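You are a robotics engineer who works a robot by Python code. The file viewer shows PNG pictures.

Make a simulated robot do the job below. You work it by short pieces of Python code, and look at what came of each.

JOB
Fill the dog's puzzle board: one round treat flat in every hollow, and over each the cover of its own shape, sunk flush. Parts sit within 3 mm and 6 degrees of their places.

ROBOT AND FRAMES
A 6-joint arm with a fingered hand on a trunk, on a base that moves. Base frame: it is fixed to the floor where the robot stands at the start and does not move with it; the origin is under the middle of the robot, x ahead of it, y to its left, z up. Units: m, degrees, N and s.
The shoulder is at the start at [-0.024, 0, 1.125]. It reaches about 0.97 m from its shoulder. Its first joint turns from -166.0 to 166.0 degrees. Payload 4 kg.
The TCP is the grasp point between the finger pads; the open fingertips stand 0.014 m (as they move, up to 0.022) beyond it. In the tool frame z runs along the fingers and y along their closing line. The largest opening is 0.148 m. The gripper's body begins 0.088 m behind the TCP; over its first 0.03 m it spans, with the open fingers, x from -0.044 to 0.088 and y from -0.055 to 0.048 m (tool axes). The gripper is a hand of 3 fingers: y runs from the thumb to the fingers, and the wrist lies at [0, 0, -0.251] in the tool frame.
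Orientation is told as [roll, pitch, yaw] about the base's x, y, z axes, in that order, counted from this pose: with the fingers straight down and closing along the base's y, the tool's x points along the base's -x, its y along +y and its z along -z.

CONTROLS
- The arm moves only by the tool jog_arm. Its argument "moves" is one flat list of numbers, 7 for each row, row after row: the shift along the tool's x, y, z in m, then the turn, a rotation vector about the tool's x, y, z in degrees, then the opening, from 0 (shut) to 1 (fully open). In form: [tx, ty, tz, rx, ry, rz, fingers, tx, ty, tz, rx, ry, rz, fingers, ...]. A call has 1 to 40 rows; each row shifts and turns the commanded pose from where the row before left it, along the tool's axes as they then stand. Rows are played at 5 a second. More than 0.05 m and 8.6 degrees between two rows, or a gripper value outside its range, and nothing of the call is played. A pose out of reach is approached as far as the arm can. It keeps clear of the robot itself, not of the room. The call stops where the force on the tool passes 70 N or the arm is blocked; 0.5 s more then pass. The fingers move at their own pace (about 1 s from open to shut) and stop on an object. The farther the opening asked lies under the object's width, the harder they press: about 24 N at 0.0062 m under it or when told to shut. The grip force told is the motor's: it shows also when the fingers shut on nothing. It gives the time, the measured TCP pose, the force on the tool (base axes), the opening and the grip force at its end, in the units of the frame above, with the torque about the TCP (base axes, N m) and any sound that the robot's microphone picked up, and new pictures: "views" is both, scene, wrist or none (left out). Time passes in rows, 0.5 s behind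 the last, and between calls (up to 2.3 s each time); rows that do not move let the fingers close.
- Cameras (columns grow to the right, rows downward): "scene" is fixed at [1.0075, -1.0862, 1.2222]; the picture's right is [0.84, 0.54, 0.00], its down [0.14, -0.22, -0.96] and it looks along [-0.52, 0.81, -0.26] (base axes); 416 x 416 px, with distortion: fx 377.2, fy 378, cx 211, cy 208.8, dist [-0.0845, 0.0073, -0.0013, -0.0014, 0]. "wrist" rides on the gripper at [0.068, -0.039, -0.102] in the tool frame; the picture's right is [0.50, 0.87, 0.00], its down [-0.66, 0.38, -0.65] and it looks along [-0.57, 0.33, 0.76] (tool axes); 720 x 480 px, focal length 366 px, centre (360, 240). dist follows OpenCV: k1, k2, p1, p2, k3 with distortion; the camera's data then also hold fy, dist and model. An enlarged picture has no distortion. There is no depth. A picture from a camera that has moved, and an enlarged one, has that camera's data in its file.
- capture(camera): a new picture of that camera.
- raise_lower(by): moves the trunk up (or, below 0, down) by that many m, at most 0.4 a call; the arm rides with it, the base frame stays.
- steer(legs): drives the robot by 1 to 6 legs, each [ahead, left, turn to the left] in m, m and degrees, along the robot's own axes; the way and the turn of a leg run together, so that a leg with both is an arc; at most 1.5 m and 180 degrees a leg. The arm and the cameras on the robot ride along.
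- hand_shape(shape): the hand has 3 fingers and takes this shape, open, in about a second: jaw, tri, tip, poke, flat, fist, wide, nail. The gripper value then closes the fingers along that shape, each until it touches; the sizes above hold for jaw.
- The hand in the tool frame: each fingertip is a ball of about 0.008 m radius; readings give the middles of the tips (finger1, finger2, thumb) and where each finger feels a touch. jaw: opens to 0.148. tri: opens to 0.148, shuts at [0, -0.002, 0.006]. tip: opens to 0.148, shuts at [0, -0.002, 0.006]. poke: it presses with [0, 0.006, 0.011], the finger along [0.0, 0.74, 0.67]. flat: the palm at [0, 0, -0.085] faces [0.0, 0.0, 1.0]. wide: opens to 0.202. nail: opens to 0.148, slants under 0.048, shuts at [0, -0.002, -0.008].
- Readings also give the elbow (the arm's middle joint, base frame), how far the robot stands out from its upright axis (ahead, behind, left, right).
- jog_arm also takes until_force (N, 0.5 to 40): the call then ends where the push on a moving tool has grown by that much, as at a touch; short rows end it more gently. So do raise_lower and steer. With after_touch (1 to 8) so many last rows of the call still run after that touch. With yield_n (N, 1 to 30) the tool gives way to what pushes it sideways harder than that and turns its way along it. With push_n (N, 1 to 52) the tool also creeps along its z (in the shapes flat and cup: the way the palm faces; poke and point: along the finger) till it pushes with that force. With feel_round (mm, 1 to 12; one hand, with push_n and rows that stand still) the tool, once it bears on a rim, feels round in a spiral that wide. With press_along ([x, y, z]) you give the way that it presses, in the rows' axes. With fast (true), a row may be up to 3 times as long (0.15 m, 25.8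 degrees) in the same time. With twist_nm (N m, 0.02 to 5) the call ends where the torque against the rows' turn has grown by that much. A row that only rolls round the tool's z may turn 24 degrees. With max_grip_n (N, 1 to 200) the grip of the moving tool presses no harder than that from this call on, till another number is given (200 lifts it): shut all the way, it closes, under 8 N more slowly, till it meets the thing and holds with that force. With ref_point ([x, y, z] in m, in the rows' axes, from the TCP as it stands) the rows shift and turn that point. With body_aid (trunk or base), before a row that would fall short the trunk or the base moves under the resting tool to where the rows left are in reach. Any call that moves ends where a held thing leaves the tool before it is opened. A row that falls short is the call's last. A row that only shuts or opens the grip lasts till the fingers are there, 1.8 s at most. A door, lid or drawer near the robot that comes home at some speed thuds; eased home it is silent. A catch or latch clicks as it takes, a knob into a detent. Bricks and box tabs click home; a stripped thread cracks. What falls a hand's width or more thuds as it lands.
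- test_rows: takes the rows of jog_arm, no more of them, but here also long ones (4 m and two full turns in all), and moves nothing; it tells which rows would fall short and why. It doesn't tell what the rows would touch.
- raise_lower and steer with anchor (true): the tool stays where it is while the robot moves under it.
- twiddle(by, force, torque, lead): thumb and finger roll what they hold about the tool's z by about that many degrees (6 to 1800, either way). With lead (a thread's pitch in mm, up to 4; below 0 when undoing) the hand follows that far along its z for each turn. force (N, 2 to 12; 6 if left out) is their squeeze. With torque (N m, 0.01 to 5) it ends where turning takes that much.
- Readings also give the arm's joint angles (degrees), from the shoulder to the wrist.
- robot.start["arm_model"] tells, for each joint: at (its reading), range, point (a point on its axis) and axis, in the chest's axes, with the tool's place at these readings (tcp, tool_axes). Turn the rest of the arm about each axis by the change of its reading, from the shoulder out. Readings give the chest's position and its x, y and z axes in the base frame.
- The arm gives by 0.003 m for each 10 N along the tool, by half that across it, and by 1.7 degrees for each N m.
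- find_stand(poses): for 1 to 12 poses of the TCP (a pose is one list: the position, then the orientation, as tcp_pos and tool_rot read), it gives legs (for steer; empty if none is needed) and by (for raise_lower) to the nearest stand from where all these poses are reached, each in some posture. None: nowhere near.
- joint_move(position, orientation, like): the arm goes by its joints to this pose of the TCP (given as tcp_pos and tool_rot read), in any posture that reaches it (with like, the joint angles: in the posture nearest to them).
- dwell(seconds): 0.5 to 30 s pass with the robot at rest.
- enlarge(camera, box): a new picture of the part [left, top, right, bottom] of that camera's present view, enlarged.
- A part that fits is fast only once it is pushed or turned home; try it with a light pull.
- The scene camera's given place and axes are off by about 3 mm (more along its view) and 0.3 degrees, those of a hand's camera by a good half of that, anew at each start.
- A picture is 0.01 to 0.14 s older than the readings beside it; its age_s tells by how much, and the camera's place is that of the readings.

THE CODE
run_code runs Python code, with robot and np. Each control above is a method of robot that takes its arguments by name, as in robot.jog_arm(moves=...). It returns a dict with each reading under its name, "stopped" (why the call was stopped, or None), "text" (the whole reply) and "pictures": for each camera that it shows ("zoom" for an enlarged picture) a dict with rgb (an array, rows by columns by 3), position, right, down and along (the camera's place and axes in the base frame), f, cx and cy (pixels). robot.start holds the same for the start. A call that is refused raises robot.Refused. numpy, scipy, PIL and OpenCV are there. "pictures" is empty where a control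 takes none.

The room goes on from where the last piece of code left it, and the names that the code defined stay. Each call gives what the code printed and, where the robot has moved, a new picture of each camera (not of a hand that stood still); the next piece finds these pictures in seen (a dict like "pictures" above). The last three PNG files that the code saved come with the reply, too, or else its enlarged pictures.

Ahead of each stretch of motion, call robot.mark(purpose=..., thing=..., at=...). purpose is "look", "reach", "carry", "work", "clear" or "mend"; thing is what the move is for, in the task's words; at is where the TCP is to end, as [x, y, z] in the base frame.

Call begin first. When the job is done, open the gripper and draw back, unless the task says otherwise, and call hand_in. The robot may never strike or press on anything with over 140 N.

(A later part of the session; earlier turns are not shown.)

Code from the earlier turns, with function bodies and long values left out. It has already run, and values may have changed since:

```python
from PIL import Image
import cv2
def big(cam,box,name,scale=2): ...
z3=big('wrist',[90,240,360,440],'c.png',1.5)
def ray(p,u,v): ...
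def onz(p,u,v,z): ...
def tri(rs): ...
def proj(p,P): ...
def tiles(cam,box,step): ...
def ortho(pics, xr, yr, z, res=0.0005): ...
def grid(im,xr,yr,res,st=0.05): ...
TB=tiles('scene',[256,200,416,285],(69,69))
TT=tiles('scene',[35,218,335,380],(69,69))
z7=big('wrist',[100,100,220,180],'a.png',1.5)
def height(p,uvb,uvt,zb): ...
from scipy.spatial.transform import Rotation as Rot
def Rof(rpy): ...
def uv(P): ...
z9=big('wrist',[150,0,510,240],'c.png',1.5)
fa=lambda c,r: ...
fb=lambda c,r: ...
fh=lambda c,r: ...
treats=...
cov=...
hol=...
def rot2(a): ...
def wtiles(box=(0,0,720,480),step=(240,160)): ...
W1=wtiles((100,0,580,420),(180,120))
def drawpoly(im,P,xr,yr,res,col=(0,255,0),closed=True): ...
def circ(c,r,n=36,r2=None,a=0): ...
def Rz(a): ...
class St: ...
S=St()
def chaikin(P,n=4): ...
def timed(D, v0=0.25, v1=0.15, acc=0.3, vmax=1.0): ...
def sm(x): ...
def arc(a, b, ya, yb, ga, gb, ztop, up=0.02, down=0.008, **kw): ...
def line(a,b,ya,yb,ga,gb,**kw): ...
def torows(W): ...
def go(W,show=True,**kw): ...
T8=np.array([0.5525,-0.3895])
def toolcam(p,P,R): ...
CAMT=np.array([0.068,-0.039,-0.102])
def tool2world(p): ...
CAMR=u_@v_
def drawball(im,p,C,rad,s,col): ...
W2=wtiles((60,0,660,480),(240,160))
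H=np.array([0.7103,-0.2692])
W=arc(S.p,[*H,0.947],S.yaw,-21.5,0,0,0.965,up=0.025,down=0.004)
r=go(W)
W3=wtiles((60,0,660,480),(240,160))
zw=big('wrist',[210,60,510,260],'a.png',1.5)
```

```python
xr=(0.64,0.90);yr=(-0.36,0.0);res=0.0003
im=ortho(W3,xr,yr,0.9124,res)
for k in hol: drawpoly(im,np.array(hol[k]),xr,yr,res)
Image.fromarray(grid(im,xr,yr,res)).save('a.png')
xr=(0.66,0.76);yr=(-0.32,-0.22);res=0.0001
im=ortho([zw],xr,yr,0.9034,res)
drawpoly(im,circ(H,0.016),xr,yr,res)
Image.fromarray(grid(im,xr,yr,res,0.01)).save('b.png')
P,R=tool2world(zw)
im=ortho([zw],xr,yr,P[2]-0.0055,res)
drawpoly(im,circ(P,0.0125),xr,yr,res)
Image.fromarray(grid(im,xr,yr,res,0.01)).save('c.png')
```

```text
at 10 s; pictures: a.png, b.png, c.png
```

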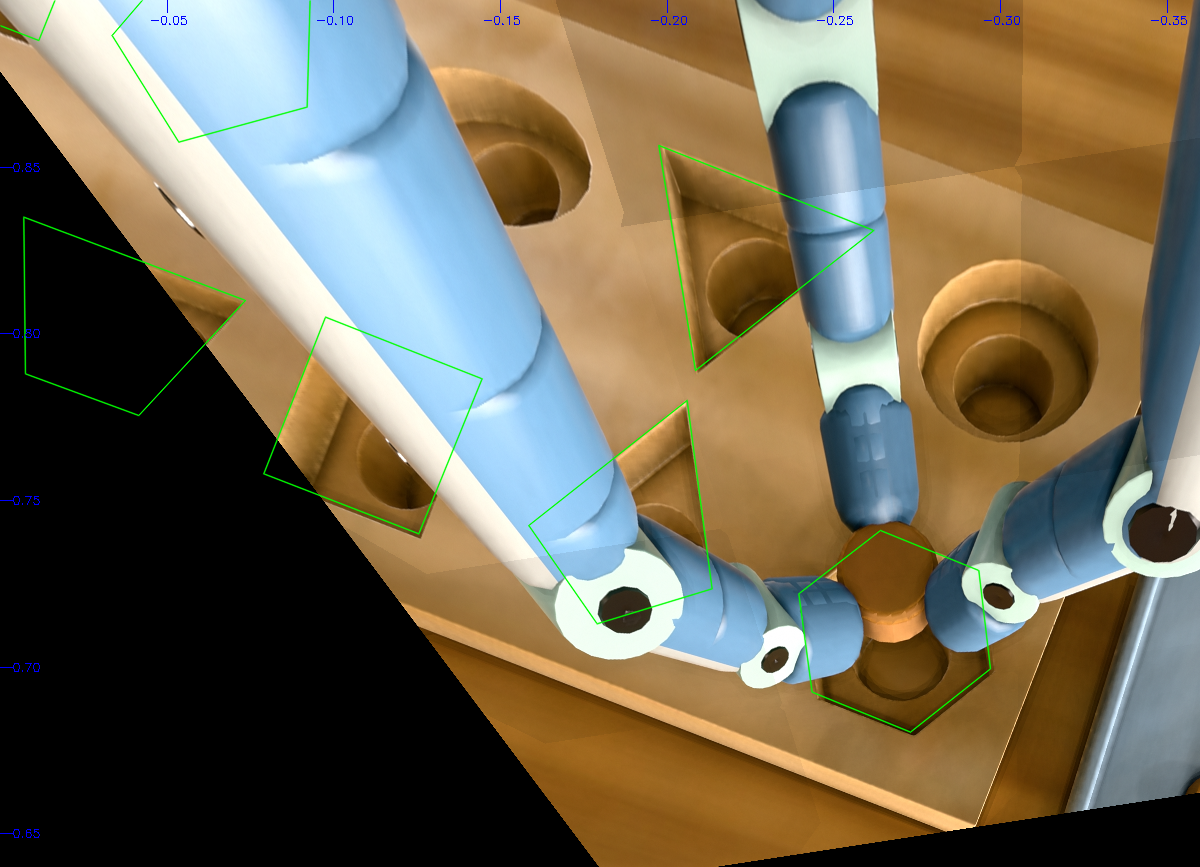

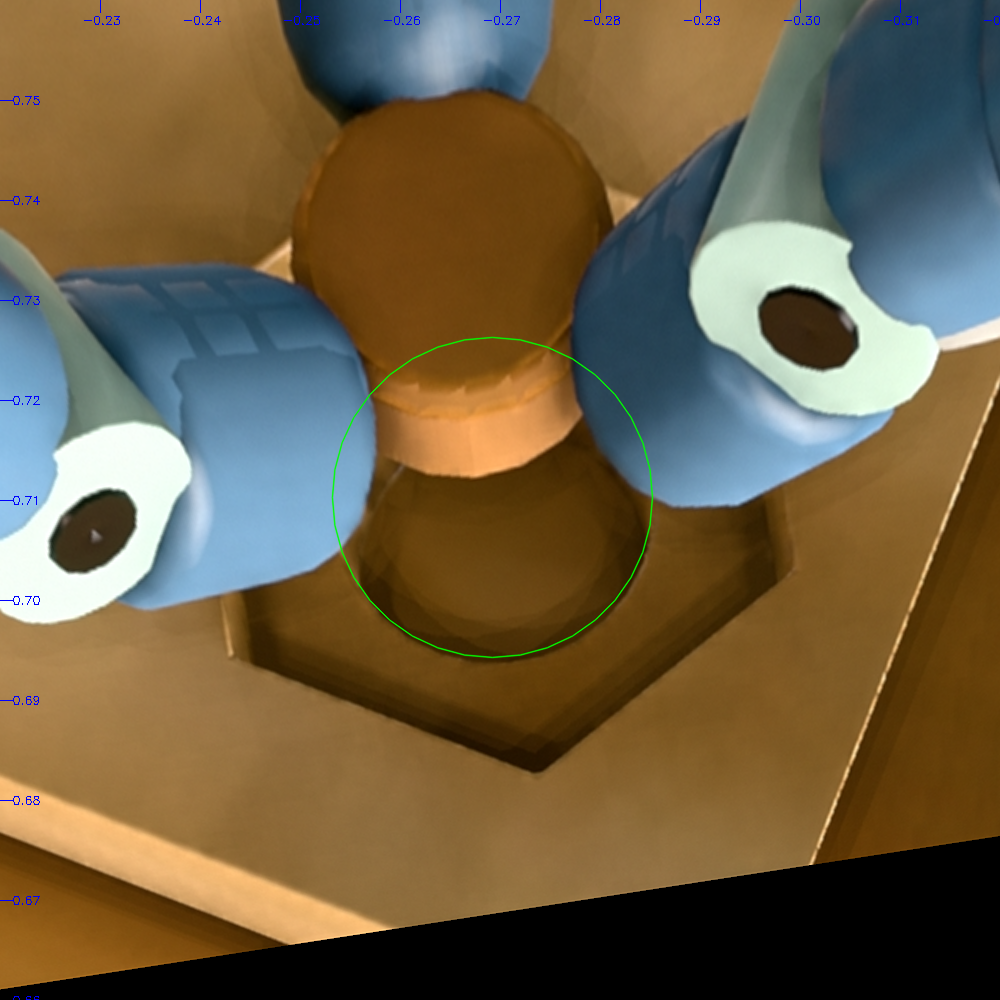

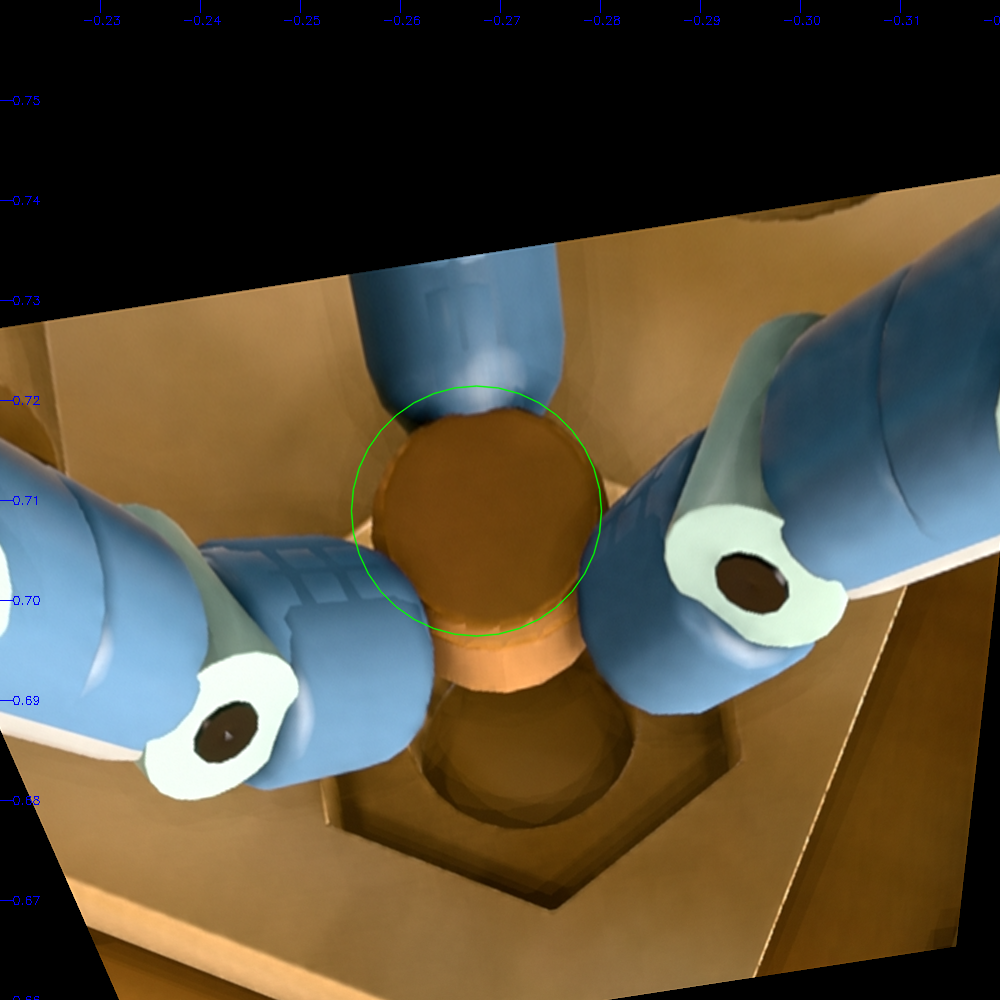

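```python
src=r'''
from scipy.optimize import least_squares
from scipy.ndimage import gaussian_filter1d
import scipy.sparse as sp
def regp(n,r): a=np.arange(n)*2*np.pi/n; return r*np.c_[np.cos(a),np.sin(a)]
def verts(k,q):
    if k=='rect': return np.array([[q[0],q[1]],[-q[0],q[1]],[-q[0],-q[1]],[q[0],-q[1]]])
    if k=='square': return verts('rect',[q[0],q[0]])
    if k=='triangle': return regp(3,q[0])
    if k=='pentagon': return regp(5,q[0])
    if k=='hexagon': return regp(6,q[0])
    if k=='rhombus': return np.array([[q[0],0],[0,q[1]],[-q[0],0],[0,-q[1]]])
    if k=='kite': return np.array([[q[0],0],[q[3],q[1]],[-q[2],0],[q[3],-q[1]]])
    if k=='trapezoid': return np.array([[q[2],q[0]],[-q[3],q[1]],[-q[3],-q[1]],[q[2],-q[0]]])
SYM=dict(rect=180,square=90,triangle=120,pentagon=72,hexagon=60,rhombus=180,kite=360,trapezoid=360,circle=0,ellipse=180)
def edges(Vv):
    E=np.roll(Vv,-1,0)-Vv;N=np.c_[E[:,1],-E[:,0]];N/=np.linalg.norm(N,axis=1)[:,None];return N,(N*Vv).sum(1)
def outline(k,q,off=0.0,step=0.0025,margin=0.003):
    if k in('circle','ellipse'):
        a,b=(q[0],q[0]) if k=='circle' else q[:2]
        n=int(np.pi*(a+b)/step);t=np.linspace(0,2*np.pi,n,endpoint=False)
        N=np.c_[np.cos(t)/a,np.sin(t)/b];N/=np.linalg.norm(N,axis=1)[:,None]
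        return np.c_[a*np.cos(t),b*np.sin(t)]+off*N,N,np.zeros(n,int)
    Vv=verts(k,q);N,d=edges(Vv);P=[];NN=[];I=[]
    for i in range(len(Vv)):
        a,b=Vv[i],Vv[(i+1)%len(Vv)];L=np.linalg.norm(b-a)
        for s in np.linspace(margin,L-margin,max(2,int((L-2*margin)/step)+1)):
            P.append(a+(b-a)*s/L+off*N[i]);NN.append(N[i]);I.append(i)
    return np.array(P),np.array(NN),np.array(I)
def sdist(k,q,Q,I=None):
    if k=='circle': return np.linalg.norm(Q,axis=-1)-q[0]
    if k=='ellipse':
        k0=np.linalg.norm(Q/np.array(q[:2]),axis=-1);k1=np.linalg.norm(Q/np.array(q[:2])**2,axis=-1);return k0*(k0-1)/k1
    N,d=edges(verts(k,q))
    if I is None: return (Q@N.T-d).max(-1)
    return (Q*N[I]).sum(1)-d[I]
class View:
    def __init__(s,pics,cam,name):
        s.pics=pics;s.cam=cam;s.name=name;p=pics[0]
        s.C=np.array(p['position'],float);Rc=np.array([p['right'],p['down'],p['along']],float).T
        u,_,v=np.linalg.svd(Rc);s.R=u@v;s.obs=[];s.skip=None
def campose(v,X):
    e=X[v.cam];n=X.get('v_'+v.name,np.zeros(6))
    return v.C+v.R@e[:3]+n[:3], Rot.from_rotvec(n[3:]).as_matrix()@v.R@Rot.from_rotvec(e[3:]).as_matrix()
def normc(C,R,P): q=(P-C)@R;return q[...,:2]/q[...,2:3],q[...,2]
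def geom(o,X):
    # shape, shape parameters, offset, pose, top z, bottom z
    t,k=o.split('_')[:2]
    if t=='h': return k,X['s_'+k],X['clr'][0],X[o],X['zb'][0],None
    if t=='w': return 'circle',X['s_well'],0,X['h_'+k],X['zb'][0]-X['dep'][0],None
    if t=='c': return k,X['s_'+k],0,X[o],X['zt'][0]+X['thk'][0],X['zt'][0]
    if t=='t': return 'circle',X['s_treat'],0,np.r_[X[o],0],X['zt'][0]+X['tz'][1],X['zt'][0]+X['tz'][0]
def wood(c): return (c[...,0]>c[...,1]*1.06)&(c[...,1]>c[...,2]*1.15)&(c[...,0]<c[...,1]*2.1)
def tray(c): return (c[...,2]>c[...,0]*0.80)&(c[...,2]<c[...,0]*1.42)&(c[...,1]>c[...,0]*0.7)&(c.max(-1)<235)
def red(c): return (c[...,0]>c[...,1]*1.75)&(c[...,1]<c[...,2]*1.0+0.17*c[...,0]+8)
def orange(c): return (c[...,0]>c[...,2]*1.6)&(c[...,1]>c[...,2]*1.2)&(c[...,0]<c[...,1]*2.4)
def profiles(v,C,R,P,N,rng):
    ss=np.arange(-rng-0.0012,rng+0.00121,0.00005);T=np.cross([0,0,1.],N)
    G=P[:,None,None]+ss[None,:,None,None]*N[:,None,None]+np.linspace(-0.0007,0.0007,5)[None,None,:,None]*T[:,None,None]
    xy,zc=normc(C,R,G)
    best=np.zeros(len(P));out=np.zeros((len(P),len(ss),3));fs=np.zeros(len(P))
    for p in v.pics:
        h,w=p['rgb'].shape[:2];U_=p['cx']+p['f']*xy[...,0];V_=p['cy']+p['f']*xy[...,1]
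        m=np.minimum(np.minimum(U_,w-U_),np.minimum(V_,h-V_)).min((1,2))
        sc=np.where((m>2)&(zc.min((1,2))>0),p['f']+m*0.01,0);kk=sc>best
        if kk.any():
            im=cv2.remap(p['rgb'],(U_[kk]-0.5).reshape(kk.sum(),-1).astype(np.float32),(V_[kk]-0.5).reshape(kk.sum(),-1).astype(np.float32),cv2.INTER_LINEAR)
            out[kk]=im.reshape(kk.sum(),len(ss),5,3).mean(2);best[kk]=sc[kk];fs[kk]=p['f']
    return ss,out,best>0,fs
def findedge(v,C,R,P,N,rng,mode):
    ss,pr,ok,fs=profiles(v,C,R,P,N,rng)
    if mode=='wood': g=np.linalg.norm(gaussian_filter1d(pr,4,axis=1,order=1),axis=2)
    elif mode in('red','redany'): g=-gaussian_filter1d(pr[...,0]-1.25*pr[...,1],4,axis=1,order=1)
    else: g=-gaussian_filter1d(pr[...,0]-pr[...,2],4,axis=1,order=1)
    g[:,np.abs(ss)>rng]=-9;j=g.argmax(1);a=np.arange(len(P));pk=g[a,j]
    ci=pr[a,np.maximum(j-18,0)];co=pr[a,np.minimum(j+18,len(ss)-1)]
    ok&=(np.abs(ss[j])<rng-0.0001)
    if mode=='wood': ok&=wood(ci)&wood(co)&(pk>1.0)
    elif mode=='red': ok&=red(ci)&tray(co)&(pk>1.5)
    elif mode=='redany': ok&=red(ci)&(~red(co))&(wood(co)|tray(co))&(pk>1.0)
    else: ok&=orange(ci)&tray(co)&(pk>1.5)
    Q=P+ss[j][:,None]*N;xy,zc=normc(C,R,Q)
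    xy2,_=normc(C,R,Q+0.001*N);Tn,_=normc(C,R,Q+0.001*np.cross([0,0,1.],N))
    t=Tn-xy;t/=np.linalg.norm(t,axis=1)[:,None]
    pxmm=np.abs((xy2-xy)[:,0]*t[:,1]-(xy2-xy)[:,1]*t[:,0])*np.maximum(fs,1)
    return xy,ok,1/np.sqrt(0.00015**2+(0.0008/pxmm)**2)
def measure(v,X,objs,rng):
    C,R=campose(v,X);v.obs=[]
    for o in objs:
        k,q,off,pose,zt,zb=geom(o,X);P,N,I=outline(k,q,off);r2=rot2(np.degrees(pose[2]))
        P=P@r2.T+pose[:2];N=N@r2.T;facing=((C[:2]-P)*N).sum(1)>0
        low=facing&(zb is not None);z=np.where(low,zb if zb is not None else zt,zt)
        P3=np.c_[P,z];N3=np.c_[N,0*z]
        xy,ok,w=findedge(v,C,R,P3,N3,rng,{'h':'wood','w':'wood','c':'red','t':'orange'}[o[0]])
        slope=np.abs(((C[:2]-P)*N).sum(1))/(C[2]-z)
        if o[0] in'hw': ok&=facing|(slope*0.009>rng*1.2)
        if o[0]=='w':
            kk,qq,of2,po2,z2,_=geom('h'+o[1:],X);A=P3+(C-P3)*((z2-z)/(C[2]-z))[:,None]
            ok&=sdist(kk,qq,(A[:,:2]-po2[:2])@r2)<of2-0.002
        if v.skip is not None: ok&=~v.skip(xy)
        if ok.sum()>=4: v.obs.append((o,np.c_[xy[ok],np.ones(ok.sum())],I[ok],low[ok],w[ok]))
def resid(v,X,raw=False):
    C,R=campose(v,X);out=[]
    for o,xy,I,low,w in v.obs:
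        k,q,off,pose,zt,zb=geom(o,X);d=xy@R.T;z=np.where(low,zb if zb is not None else zt,zt)
        Q=C[:2]+d[:,:2]*((z-C[2])/d[:,2])[:,None]
        e=sdist(k,q,(Q-pose[:2])@rot2(np.degrees(pose[2])),I)-off
        out.append(e if raw else e*w)
    return out
def deps(v,o):
    t,k=o.split('_')[:2];b=[v.cam,'v_'+v.name]
    return b+{'h':['s_'+k,'clr',o,'zb'],'w':['s_well','h_'+k,'zb','dep'],'c':['s_'+k,o,'zt','thk'],'t':['s_treat',o,'zt','tz']}[t]
def solve(views,X,free,pri,nfev=15):
    free=[f for f in free if f in X];idx={};n=0
    for f in free: idx[f]=np.arange(n,n+len(X[f]));n+=len(X[f])
    x0=np.concatenate([X[f] for f in free]);X0={f:X[f].copy() for f in free}
    def un(x):
        Y=dict(X)
        for f in free: Y[f]=x0[idx[f]]+x[idx[f]]*1e-3
        return Y
    def fun(x):
        Y=un(x);e=[e for v in views for e in resid(v,Y)]
        e=np.concatenate(e) if e else np.zeros(0)
        e=np.sign(e)*np.sqrt(2.25*np.log1p(e*e/2.25))*0.4
        return np.r_[e,np.concatenate([(Y[f]-pri[f][0])/pri[f][1] if f in pri else (Y[f]-X0[f])/(0.02 if f[0]=='s' else 0.1) for f in free])]
    m=sum(len(ob[1]) for v in views for ob in v.obs);A=sp.lil_matrix((m+n,n),dtype=int);i=0
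    for v in views:
        for ob in v.obs:
            cols=[c for f in deps(v,ob[0]) if f in idx for c in idx[f]]
            if cols: A[i:i+len(ob[1]),cols]=1
            i+=len(ob[1])
    for j in range(n): A[m+j,j]=1
    from scipy.optimize._numdiff import approx_derivative,group_columns
    A=A.tocsr();gr=group_columns(A);x=np.zeros(n);f0=fun(x);lam=1e-4
    for it in range(nfev):
        J=approx_derivative(fun,x,method='2-point',abs_step=1e-4,f0=f0,sparsity=(A,gr));Hs=(J.T@J).toarray();g=J.T@f0
        for _ in range(8):
            dx=-np.linalg.solve(Hs+lam*np.eye(n),g);f1=fun(x+dx)
            if f1@f1<=f0@f0: break
            lam=lam*10+1e-3
        x=x+dx;f0=f1;lam*=0.2
        if np.abs(dx).max()<0.004: break
    X.update(un(x));sd=np.sqrt(np.diag(np.linalg.inv(Hs)))
    return {f:sd[idx[f]] for f in free}
def vortho(v,X,c,half,z,res):
    C,R=campose(v,X)
    pics=[dict(p,position=C,right=R[:,0],down=R[:,1],along=R[:,2]) for p in v.pics]
    xr=(c[0]-half[0],c[0]+half[0]);yr=(c[1]-half[1],c[1]+half[1])
    return ortho(pics,xr,yr,z,res),xr,yr
def overlay(v,X,c,half,z,res):
    im,xr,yr=vortho(v,X,c,half,z,res);C,R=campose(v,X)
    for (o,xy,I,low,w),e in zip(v.obs,resid(v,X,True)):
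        d=xy@R.T;Q=C[:2]+d[:,:2]*((z-C[2])/d[:,2])[:,None]
        for q,ee in zip(Q,e): cv2.circle(im,(int((yr[1]-q[1])/res),int((xr[1]-q[0])/res)),2,(0,255,0) if abs(ee)<0.0004 else (255,0,255),-1)
    return im
'''
exec(src)
X={'wrist':np.zeros(6),'scene':np.zeros(6),'zb':np.array([0.9124]),'zt':np.array([0.8838]),'thk':np.array([0.0087]),'dep':np.array([0.009]),'clr':np.array([0.0017]),'tz':np.array([0.0005,0.008]),
's_well':np.array([0.0155]),'s_treat':np.array([0.0125]),'s_rect':np.array([0.0312,0.0186]),'s_square':np.array([0.0234]),'s_triangle':np.array([0.036]),'s_pentagon':np.array([0.030]),'s_hexagon':np.array([0.029]),
's_rhombus':np.array([0.0352,0.0255]),'s_kite':np.array([0.036,0.0265,0.029,-0.010]),'s_trapezoid':np.array([0.016,0.0315,0.0225,0.018]),'s_circle':np.array([0.0255]),'s_ellipse':np.array([0.0325,0.0205])}
def initpose(k,pts):
    pts=np.array(pts);c=pts.mean(0);pts=pts[np.argsort(np.arctan2(*(pts-c).T[::-1]))];Vv=verts(k,X['s_'+k]);m=Vv.mean(0);best=None
    for s in range(len(Vv)):
        A=np.roll(Vv,s,0)-m;B=pts-c;a=np.arctan2((A[:,0]*B[:,1]-A[:,1]*B[:,0]).sum(),(A*B).sum());e=np.linalg.norm(A@rot2(np.degrees(a)).T-B)
        if best is None or e<best[0]-1e-6: best=(e,a)
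    return np.r_[c-rot2(np.degrees(best[1]))@m,best[1]]
for k in cov: X['c_'+k]=initpose(k,cov[k]);X['h_'+k]=initpose(k,hol[k])
X['c_circle']=np.r_[fa(418,711),0];X['c_ellipse']=np.r_[fb(742,723),np.radians(-14)]
X['h_circle']=np.r_[fh(882,410),0];X['h_ellipse']=np.r_[fh(569,287),np.radians(68.5)]
for i in treats: X['t_%d'%i]=treats[i].copy()
SH=list(SYM)
HO=['h_'+k for k in SH];WE=['w_'+k for k in SH];CO=['c_'+k for k in SH];TR=['t_%d'%i for i in range(10)]
Vs=View(TB+TT,'scene','s');V0=View([z3,z7,z9],'wrist','0');V1=View(W1,'wrist','1');V2=View(W2,'wrist','2');V3=View(W3,'wrist','3')
def skiptreat(xy): return np.hypot((xy[:,0]*366+360-357)/37,(xy[:,1]*366+240-197)/37)<1
V3.skip=skiptreat
Vs.objs=HO+WE+CO;V0.objs=HO+WE+CO;V1.objs=HO+WE+CO+TR;V2.objs=HO+WE+CO+TR;V3.objs=HO+WE+CO+[t for t in TR if t!='t_8']
VIEWS=[Vs,V0,V1,V2,V3]
PRI={'wrist':(np.zeros(6),np.r_[0.0018,0.0018,0.003,[0.003]*3]),'scene':(np.zeros(6),np.r_[0.003,0.003,0.005,[0.005]*3]),'dep':(np.array([0.009]),0.0006),'thk':(np.array([0.009]),0.0006)}
def addview(v):
    X['v_'+v.name]=np.zeros(6);PRI['v_'+v.name]=(np.zeros(6),np.r_[[0.0006]*3,[0.001]*3])
for v in VIEWS[1:]: addview(v)
import time;t0=time.time()
for rng in (0.0035,0.002,0.0012):
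    for v in VIEWS: measure(v,X,v.objs,rng)
    sd=solve(VIEWS,X,list(X),PRI)
    print(rng,time.time()-t0,[(v.name,len(np.concatenate(resid(v,X,True))),round(1000*np.median(np.abs(np.concatenate(resid(v,X,True)))),3)) for v in VIEWS])
for k in X: print(k,np.round(X[k]*1000,2),np.round(sd[k],2))
```

```text
0.0035 15.25589370727539 [('s', 932, np.float64(0.155)), ('0', 405, np.float64(0.331)), ('1', 1147, np.float64(0.086)), ('2', 299, np.float64(0.09)), ('3', 319, np.float64(0.104))]
0.002 24.395503759384155 [('s', 989, np.float64(0.175)), ('0', 625, np.float64(0.27)), ('1', 1204, np.float64(0.088)), ('2', 315, np.float64(0.083)), ('3', 341, np.float64(0.116))]
0.0012 31.623406410217285 [('s', 980, np.float64(0.162)), ('0', 622, np.float64(0.266)), ('1', 1206, np.float64(0.091)), ('2', 316, np.float64(0.09)), ('3', 345, np.float64(0.106))]
wrist [-0.64  0.14  0.42 -1.43  1.95  0.34] [1.47 1.52 2.02 0.85 1.29 1.36]
scene [ 1.98 -0.21 -0.53  0.48 -4.38 -1.07] [1.92 1.96 2.11 0.63 1.93 0.63]
zb [913.81] [1.97]
zt [884.35] [1.98]
thk [7.87] [0.19]
dep [9.09] [0.06]
clr [1.17] [0.07]
tz [1.14 9.44] [0.53 0.48]
s_well [15.85] [0.06]
s_treat [12.31] [0.08]
s_rect [31.84 18.54] [0.25 0.24]
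s_square [23.93] [0.08]
s_triangle [37.16] [0.15]
s_pentagon [30.32] [0.14]
s_hexagon [29.36] [0.1]
s_rhombus [36.1  26.04] [0.31 0.2 ]
s_kite [38.78 27.88 28.59 -9.8 ] [0.39 0.26 0.51 0.41]
s_trapezoid [16.9  32.45 21.57 19.52] [0.71 0.56 0.86 0.8 ]
s_circle [25.73] [0.09]
s_ellipse [32.68 20.09] [0.21 0.17]
c_rhombus [ 715.73 -446.83 -204.11] [1.74 1.52 6.21]
h_rhombus [  831.19    42.6  -1944.72] [ 2.26  2.08 14.23]
c_pentagon [  706.3   -569.   -1920.04] [ 1.68  1.49 11.02]
h_pentagon [  884.6    -68.19 -2255.12] [ 2.18  1.94 15.18]
c_rect [ 637.21 -698.09 2887.95] [ 1.61  1.49 13.27]
h_rect [  915.18    10.15 -1949.04] [ 2.3   2.1  12.84]
c_hexagon [  590.59  -515.42 -2346.51] [ 1.63  1.45 10.02]
h_hexagon [  709.67  -270.27 -2988.84] [1.84 1.62 8.3 ]
c_kite [ 544.76 -621.69  752.54] [1.58 1.45 8.03]
h_kite [ 740.1  -191.92 -372.42] [1.94 1.72 6.49]
c_square [ 492.62 -490.7  2646.26] [1.6  1.44 5.11]
h_square [ 770.47 -113.8  2773.09] [2.03 1.82 7.96]
c_triangle [  467.46  -354.04 -2986.6 ] [1.68 1.5  4.13]
h_triangle [  823.84  -224.88 -1418.37] [1.97 1.73 5.03]
c_trapezoid [ 431.14 -610.87 1112.06] [ 2.5   1.84 19.16]
h_trapezoid [ 800.74  -35.75 2766.95] [ 2.26  1.96 12.3 ]
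c_circle [ 614.79 -434.85    0.  ] [  1.68   1.49 100.  ]
c_ellipse [ 390.79 -502.8  -210.  ] [ 1.74  1.55 25.09]
h_circle [ 793.52 -302.76    0.  ] [  1.88   1.64 100.  ]
h_ellipse [ 854.38 -146.29 1190.7 ] [ 2.07  1.83 10.13]
t_0 [ 785.17 -449.5 ] [1.92 1.57]
t_1 [ 750.1 -525.4] [1.82 1.54]
t_2 [ 749.8  -607.86] [1.8  1.56]
t_3 [ 702.47 -503.41] [1.76 1.51]
t_4 [ 663.27 -382.52] [1.8  1.54]
t_5 [ 646.87 -542.25] [1.69 1.49]
t_6 [ 638.78 -615.65] [1.65 1.5 ]
t_7 [ 618.9  -343.53] [1.78 1.55]
t_8 [ 553.62 -389.78] [1.69 1.49]
t_9 [ 334.6 -618.4] [100. 100.]
v_0 [ 0.07  0.26  0.16  0.39 -0.58  0.56] [0.51 0.52 0.5  0.78 0.78 0.71]
v_1 [ 0.11  0.16 -0.16  0.02  0.52  0.34] [0.42 0.42 0.43 0.68 0.72 0.6 ]
v_2 [-0.3   0.03  0.1   0.25 -0.43 -0.56] [0.36 0.37 0.39 0.75 0.74 0.69]
v_3 [ 0.06 -0.48 -0.09 -0.21  0.48 -0.23] [0.47 0.45 0.4  0.76 0.85 0.76]
at 10 s; pictures: none, as the robot has not moved
```

```python
Image.fromarray(np.vstack([overlay(v,X,(0.80,-0.13),(0.14,0.21),X['zb'][0],0.00035) for v in (Vs,V0)])).save('a.png')
Image.fromarray(overlay(V1,X,(0.79,-0.19),(0.14,0.16),X['zb'][0],0.00028)).save('b.png')
Image.fromarray(overlay(V1,X,(0.62,-0.48),(0.19,0.17),X['zt'][0]+0.008,0.0003)).save('c.png')
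```

```text
at 10 s; pictures: a.png, b.png, c.png
```

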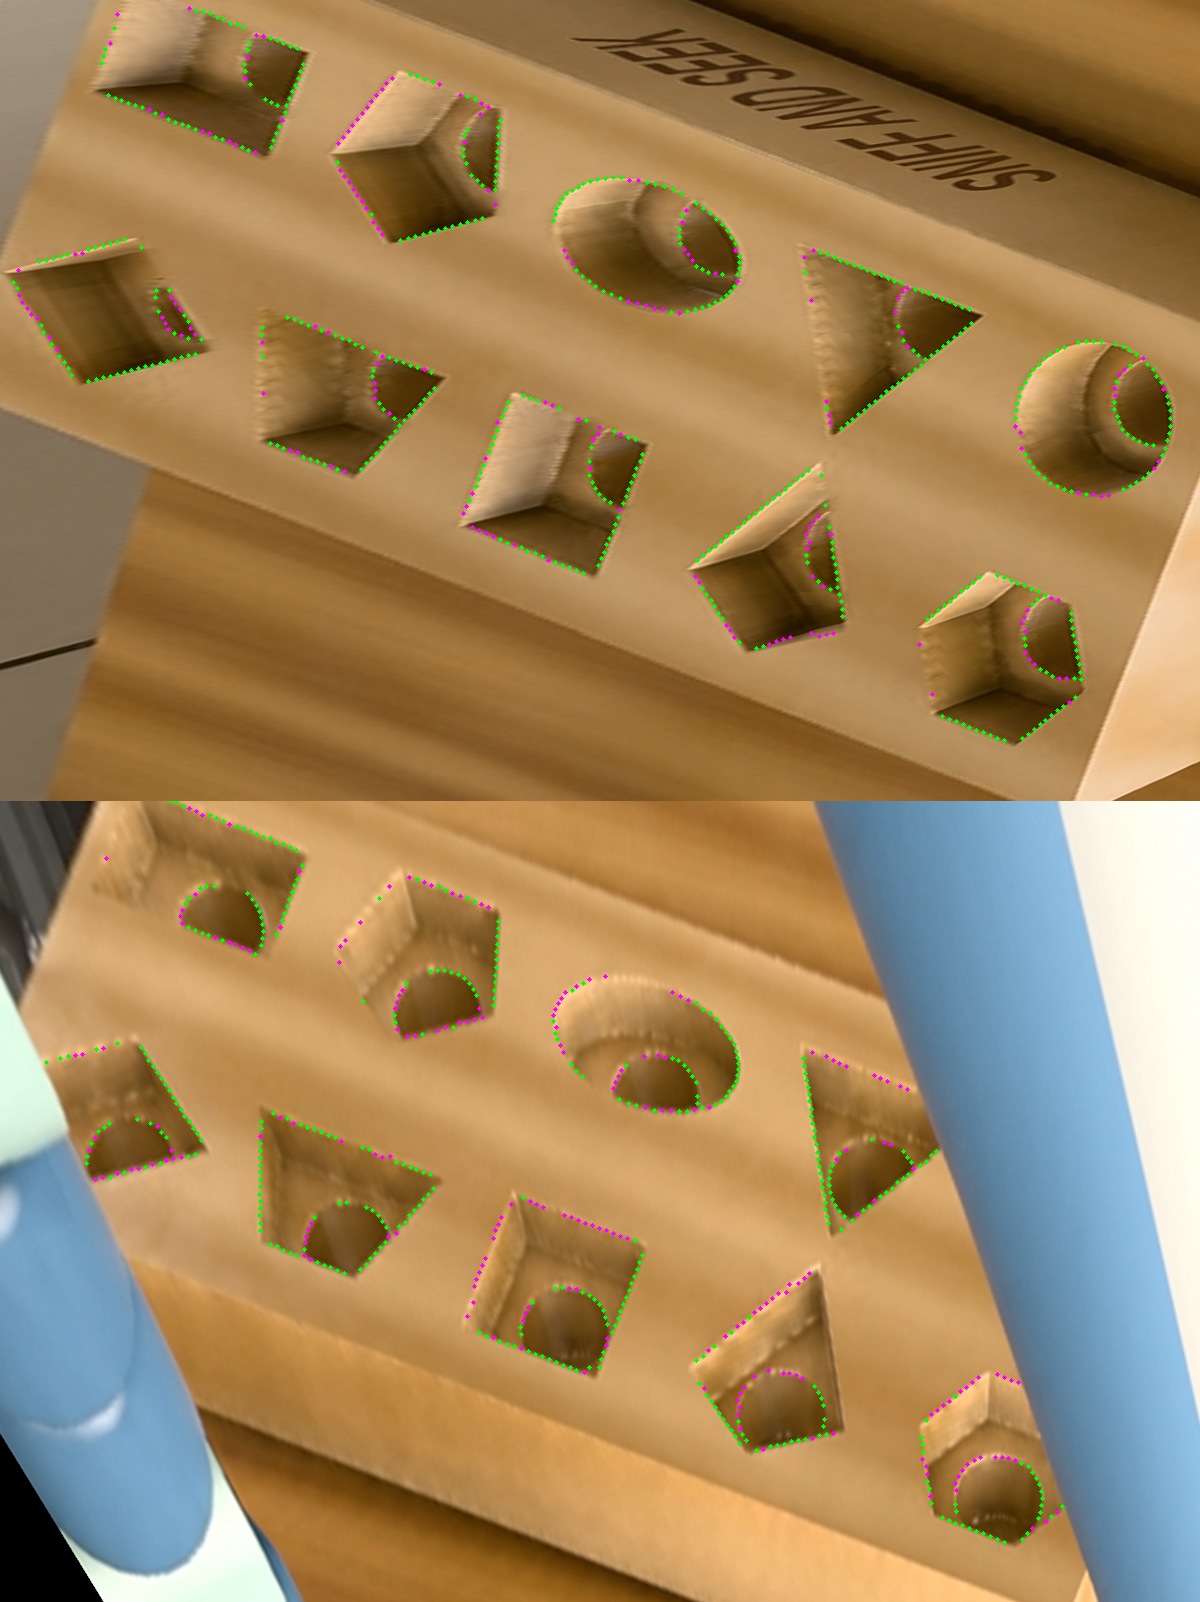

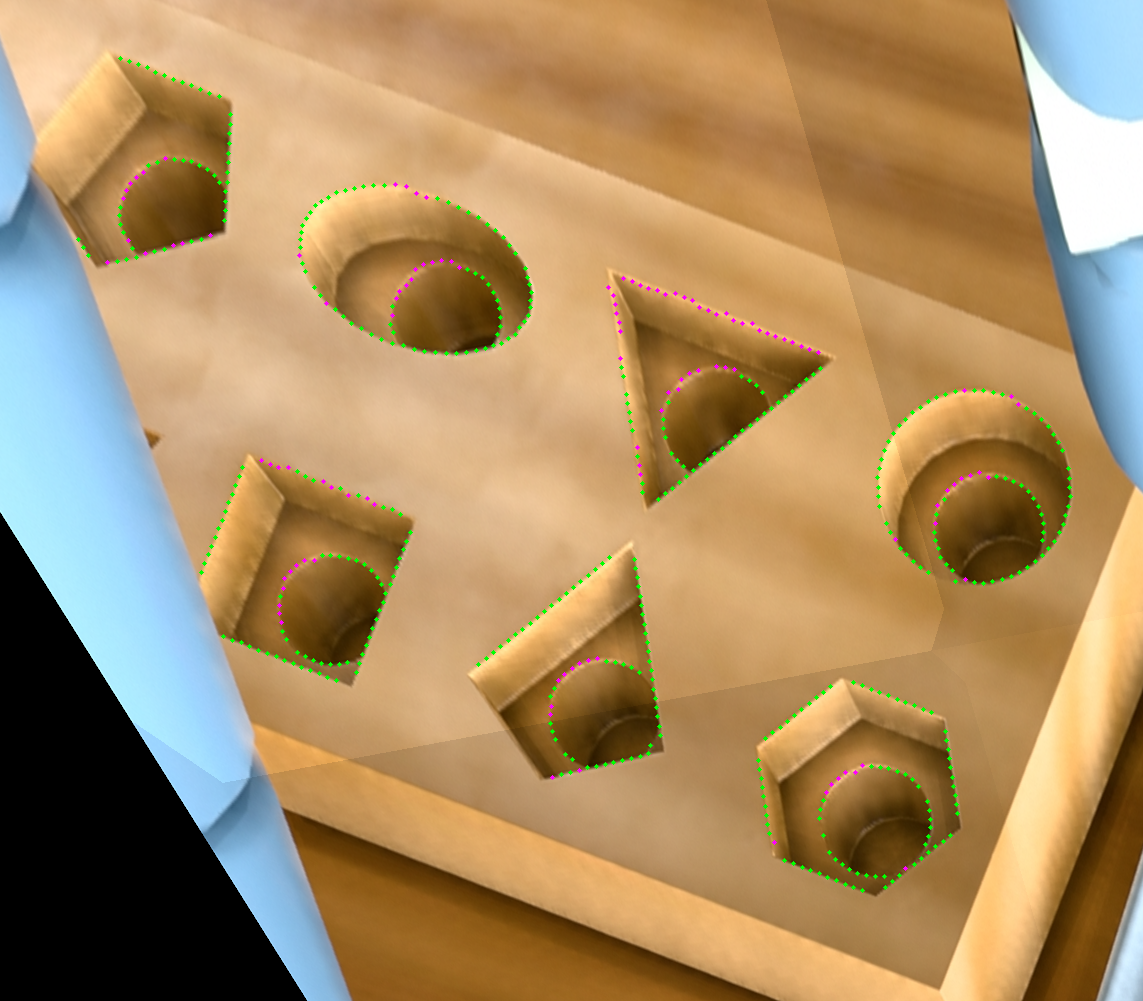

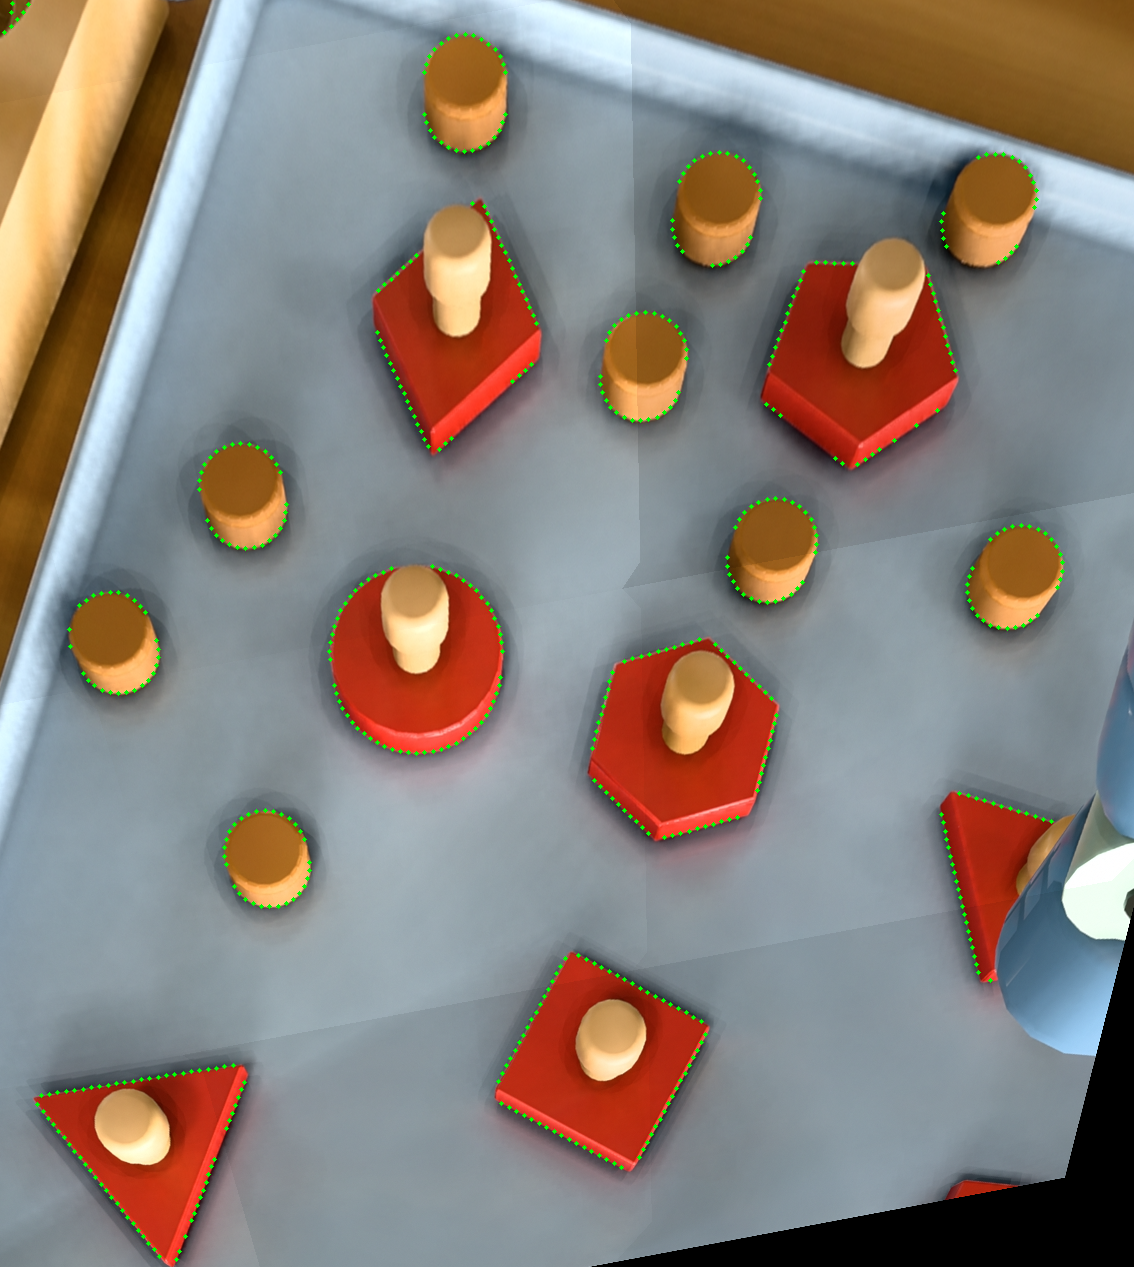

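```python
def toolpose(v,X,true=True):
    # tool pose implied by the view (given camera pose + fitted reading noise)
    n=X['v_'+v.name];R=Rot.from_rotvec(n[3:]).as_matrix()@v.R@CAMR
    return v.C+n[:3]-R@CAMT,R
def heldtreat(v,X,show=None):
    C,R=campose(v,X);P,Rt=toolpose(v,X);c=P+Rt@S.tin
    for rng in (0.003,0.0015):
        Pp,N,I=outline('circle',X['s_treat'],step=0.0012);Pp=Pp+c[:2];facing=((C[:2]-Pp)*N).sum(1)>0
        dz=np.where(facing,0,X['tz'][1]-X['tz'][0]);P3=np.c_[Pp,c[2]+dz];N3=np.c_[N,0*dz]
        ss,pr,ok,fs=profiles(v,C,R,P3,N3,rng)
        g=np.linalg.norm(gaussian_filter1d(pr,3,axis=1,order=1),axis=2);g[:,np.abs(ss)>rng]=-9;j=g.argmax(1);a=np.arange(len(g))
        ci=pr[a,j-12];co=pr[a,j+12];ok&=orange(ci)&(g[a,j]>0.8)&(np.abs(ss[j])<rng-1e-4)
        ang=np.degrees(np.arctan2(*((N3@Rt)[:,:2]).T[::-1]))%360
        for f in (150,30,270): ok&=np.abs((ang-f+180)%360-180)>(0 if f==150 else 38)
        xy,_=normc(C,R,P3+ss[j][:,None]*N3);d=np.c_[xy,np.ones(len(xy))][ok]@R.T
        def f(x):
            z=c[2]+x[2]*1e-3+dz[ok];Q=C[:2]+d[:,:2]*((z-C[2])/d[:,2])[:,None]
            return np.r_[(np.linalg.norm(Q-c[:2]-x[:2]*1e-3,axis=1)-X['s_treat'][0])/0.0002]
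        so=least_squares(f,np.zeros(3),loss='cauchy');c=c+so.x*1e-3
    if show:
        im,xr,yr=vortho(v,X,c,(0.03,0.03),c[2],0.0001);Q=C[:2]+d[:,:2]*((c[2]-C[2])/d[:,2])[:,None]
        for q,e in zip(Q,so.fun): cv2.circle(im,(int((yr[1]-q[1])/1e-4),int((xr[1]-q[0])/1e-4)),2,(0,255,0) if abs(e)<1.5 else (255,0,255),-1)
        Image.fromarray(im).save(show)
    return c,Rt.T@(c-P),ok.sum()
S.tin=np.array([0,0,0.0145])
V3.pics.append(zw)
c,tin,n=heldtreat(V3,X,'a.png');print(c,tin,n,toolpose(V3,X)[0],X['h_hexagon'],X['zb'])
# finger model: capsules from the tip, slanting outward
def fingerpts(rt):
    s=np.linspace(0,1,8)[:,None]
    a=np.array([rt,0.0]);b=a+[0.015,0.0155];c=b+[0.019,0.025];d=np.array([0.037,0.09])
    return np.vstack([a+(b-a)*s,b+(c-b)*s,c+(d-c)*s]),np.r_[np.linspace(0.0082,0.0095,8),np.linspace(0.0095,0.011,8),[0.011]*8]
def sink(k,yaw,rt):
    # how far the tips' undersides can go below the board's top
    P,N,I=outline(k,X['s_'+k],X['clr'][0],step=0.001,margin=0.0);ps=X['h_'+k];F,rad=fingerpts(rt);F=F[:8];rad=rad[:8];lo=-0.009+0.0082
    for a in (30,150,270):
        an=np.radians(yaw+a)-ps[2];Q=F[:,:1]*np.array([np.cos(an),np.sin(an)])
        dd=np.maximum(-(sdist(k,X['s_'+k],Q)-X['clr'][0]),0)
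        need=np.where(dd<rad,np.sqrt(np.maximum(rad**2-dd**2,0))-F[:,1],-1);lo=max(lo,need.max())
    return 0.0082-lo
for k in SH:
    ys=np.arange(-60,60,2.);v=np.array([sink(k,y,0.0225) for y in ys]);print(k,X['h_'+k][:2],np.round(np.degrees(X['h_'+k][2]),1),'best yaw',ys[v.argmax()],'sink',round(v.max()*1000,1),'min',round(v.min()*1000,1))
```

```text
[ 0.7099 -0.2697  0.9309] [-0.0014 -0.0012  0.0166] 38 [ 0.709  -0.2681  0.9474] [ 0.7097 -0.2703 -2.9888] [0.9138]
rect [0.9152 0.0102] -111.7 best yaw -22.0 sink 0.0 min 0.0
square [ 0.7705 -0.1138] 158.9 best yaw -36.0 sink 0.7 min 0.4
triangle [ 0.8238 -0.2249] -81.3 best yaw 8.0 sink 6.0 min 0.0
pentagon [ 0.8846 -0.0682] -129.2 best yaw -40.0 sink 0.8 min 0.7
hexagon [ 0.7097 -0.2703] -171.2 best yaw 38.0 sink 3.8 min 1.1
rhombus [0.8312 0.0426] -111.4 best yaw -52.0 sink 0.2 min 0.0
kite [ 0.7401 -0.1919] -21.3 best yaw -52.0 sink 1.4 min 0.0
trapezoid [ 0.8007 -0.0358] 158.5 best yaw -16.0 sink 0.3 min 0.0
circle [ 0.7935 -0.3028] 0.0 best yaw -50.0 sink 1.3 min 1.3
ellipse [ 0.8544 -0.1463] 68.2 best yaw -22.0 sink 0.0 min 0.0
at 10 s; pictures: a.png
```

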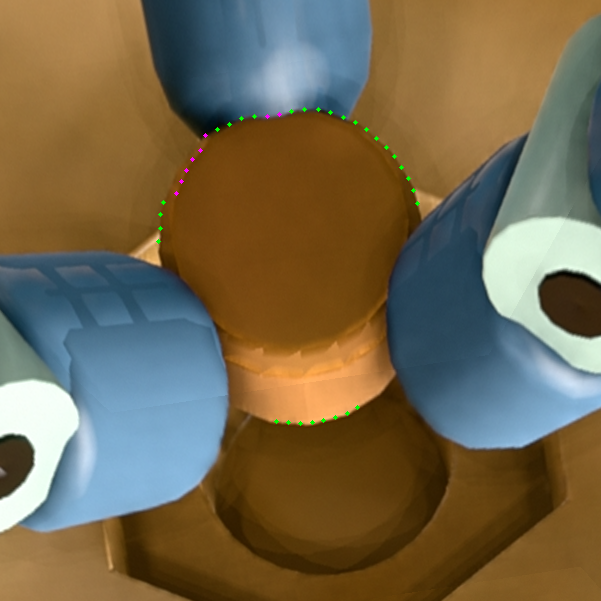

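```python
d=X['h_hexagon'][:2]-c[:2]
tgt=np.r_[S.p[:2]+d,0.9265]
W=line(S.p,tgt,S.yaw,S.yaw,0,0)
r=go(W);print(r['fingertips'])
r=go([[*S.p,S.yaw,0.030]]);print(r['text'])
zw=big('wrist',[210,60,510,260],'a.png',1.5);print(tool2world(zw)[0])
```

```text
t 11.0 n 2 stop None | cmd [ 0.7101 -0.2698  0.9265] -21.5 | read-cmd mm [-1.7  1.6  0.6] [0.1, -0.1, -21.7] F [0.4, 0.0, 0.5] open 0.0216 grip 7.6 {'touch': [[0.0113, 0.0058, 0.0051], [-0.011, 0.006, 0.0046], [0.0002, -0.0122, 0.0052]]}
[[0.0164, 0.0096, 0.0048], [-0.0152, 0.0092, 0.0055], [-0.0006, -0.018, 0.0062]]
t 12.0 n 1 stop None | cmd [ 0.7101 -0.2698  0.9265] -21.5 | read-cmd mm [-1.7  1.5  0.7] [0.1, -0.1, -21.6] F [0.6, -0.4, 0.3] open 0.0295 grip 0.0 {}
t: 12.0
tcp_pos: [0.7084, -0.2683, 0.9272]
tool_rot: [0.1, -0.1, -21.6]
wrist_force: [0.6, -0.4, 0.3]
mean force: [-0.17, -0.01, 0.09]
wrist_torque: [0.01, 0.01, 0.0]
opening: 0.0295
finger_force: 0.0
shape: jaw
fingertips: [[0.0199, 0.0111, 0.0054], [-0.019, 0.0109, 0.0058], [-0.001, -0.0215, 0.0064]]
joint angles: [-3.8, 26.2, 0.0, 105.7, -0.6, 40.4, -83.6]
elbow: [0.4634, -0.2013, 1.416]
joints allow a turn about the tool's z of: [250.0, -90.0]
trunk travel left (down, up): [-0.275, 0.042]
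robot x, y, heading: [0.2586, -0.1457, -19.3]
stands out: [0.529, 0.278, 0.364, 0.26]
chest position: [0.2051, -0.1254, 1.1289]
chest axes: [[0.935, -0.3292, -0.1322], [0.3321, 0.9433, 0.0], [0.1247, -0.0439, 0.9912]]
[ 0.71   -0.2687  0.9277]
at 12 s; pictures: scene, wrist, a.png
```

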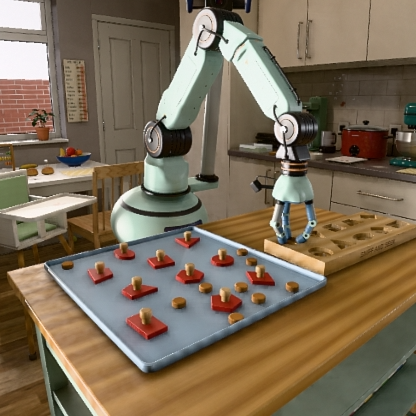

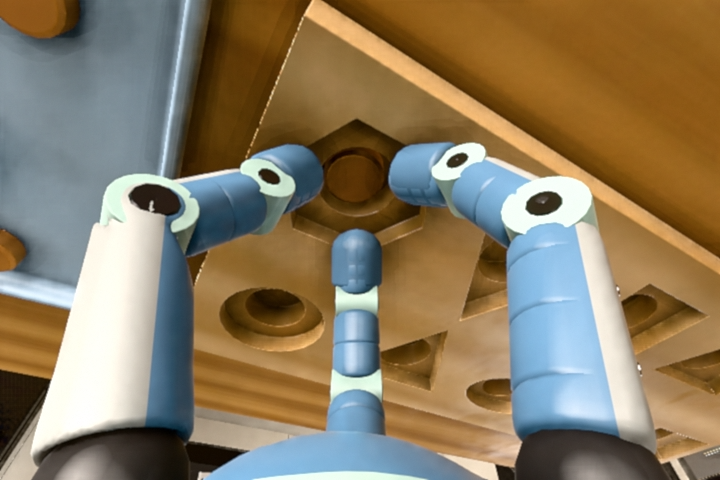

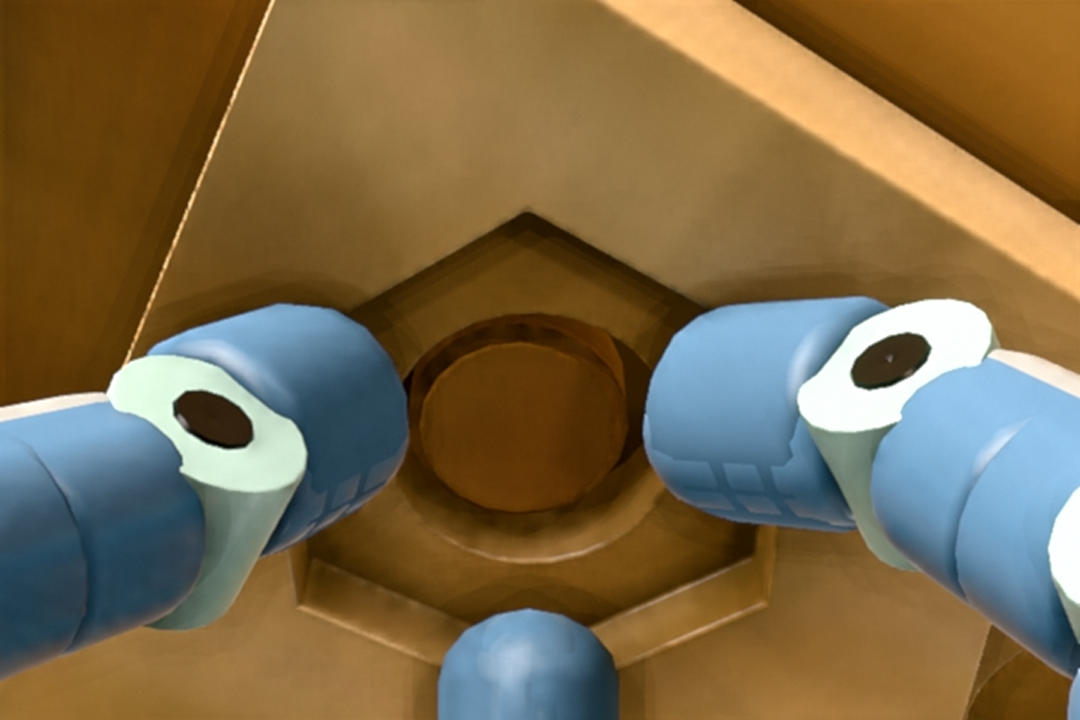

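```python
W4=wtiles((0,0,720,480),(240,160)); V4=View(W4+[zw],'wrist','4');addview(V4);V4.objs=HO+[w for w in WE if w!='w_hexagon']+['t_0','t_4','t_7','c_rhombus']
V4.cmd=(S.p.copy(),S.yaw);V3.cmd=(S.log[3][0],S.log[3][1]);V2.cmd=(S.log[0][0],S.log[0][1])
for rng in (0.002,0.0012):
    measure(V4,X,V4.objs,rng);solve([V4],X,['v_4'],PRI)
print(X['v_4']*1000,toolpose(V4,X)[0]-S.p)
VIEWS.append(V4)
ims=[]
for z in (0.896,):
    ims=[vortho(v,X,(0.76,-0.56),(0.06,0.13),z,0.00025)[0] for v in (Vs,V1,V2)]
Image.fromarray(np.vstack([grid(i,(0.70,0.82),(-0.69,-0.43),0.00025,0.02) for i in ims])).save('a.png')
ims=[vortho(v,X,(0.68,-0.355),(0.17,0.05),0.896,0.00033)[0] for v in (Vs,V1,V2,V3)]
Image.fromarray(np.hstack([grid(i,(0.51,0.85),(-0.405,-0.305),0.00033,0.02) for i in ims])).save('b.png')
```

```text
[-1.1602 -0.2687 -0.0371  0.0368  0.6915 -0.5212] [-0.0013  0.0007  0.0011]
at 12 s; pictures: a.png, b.png
```

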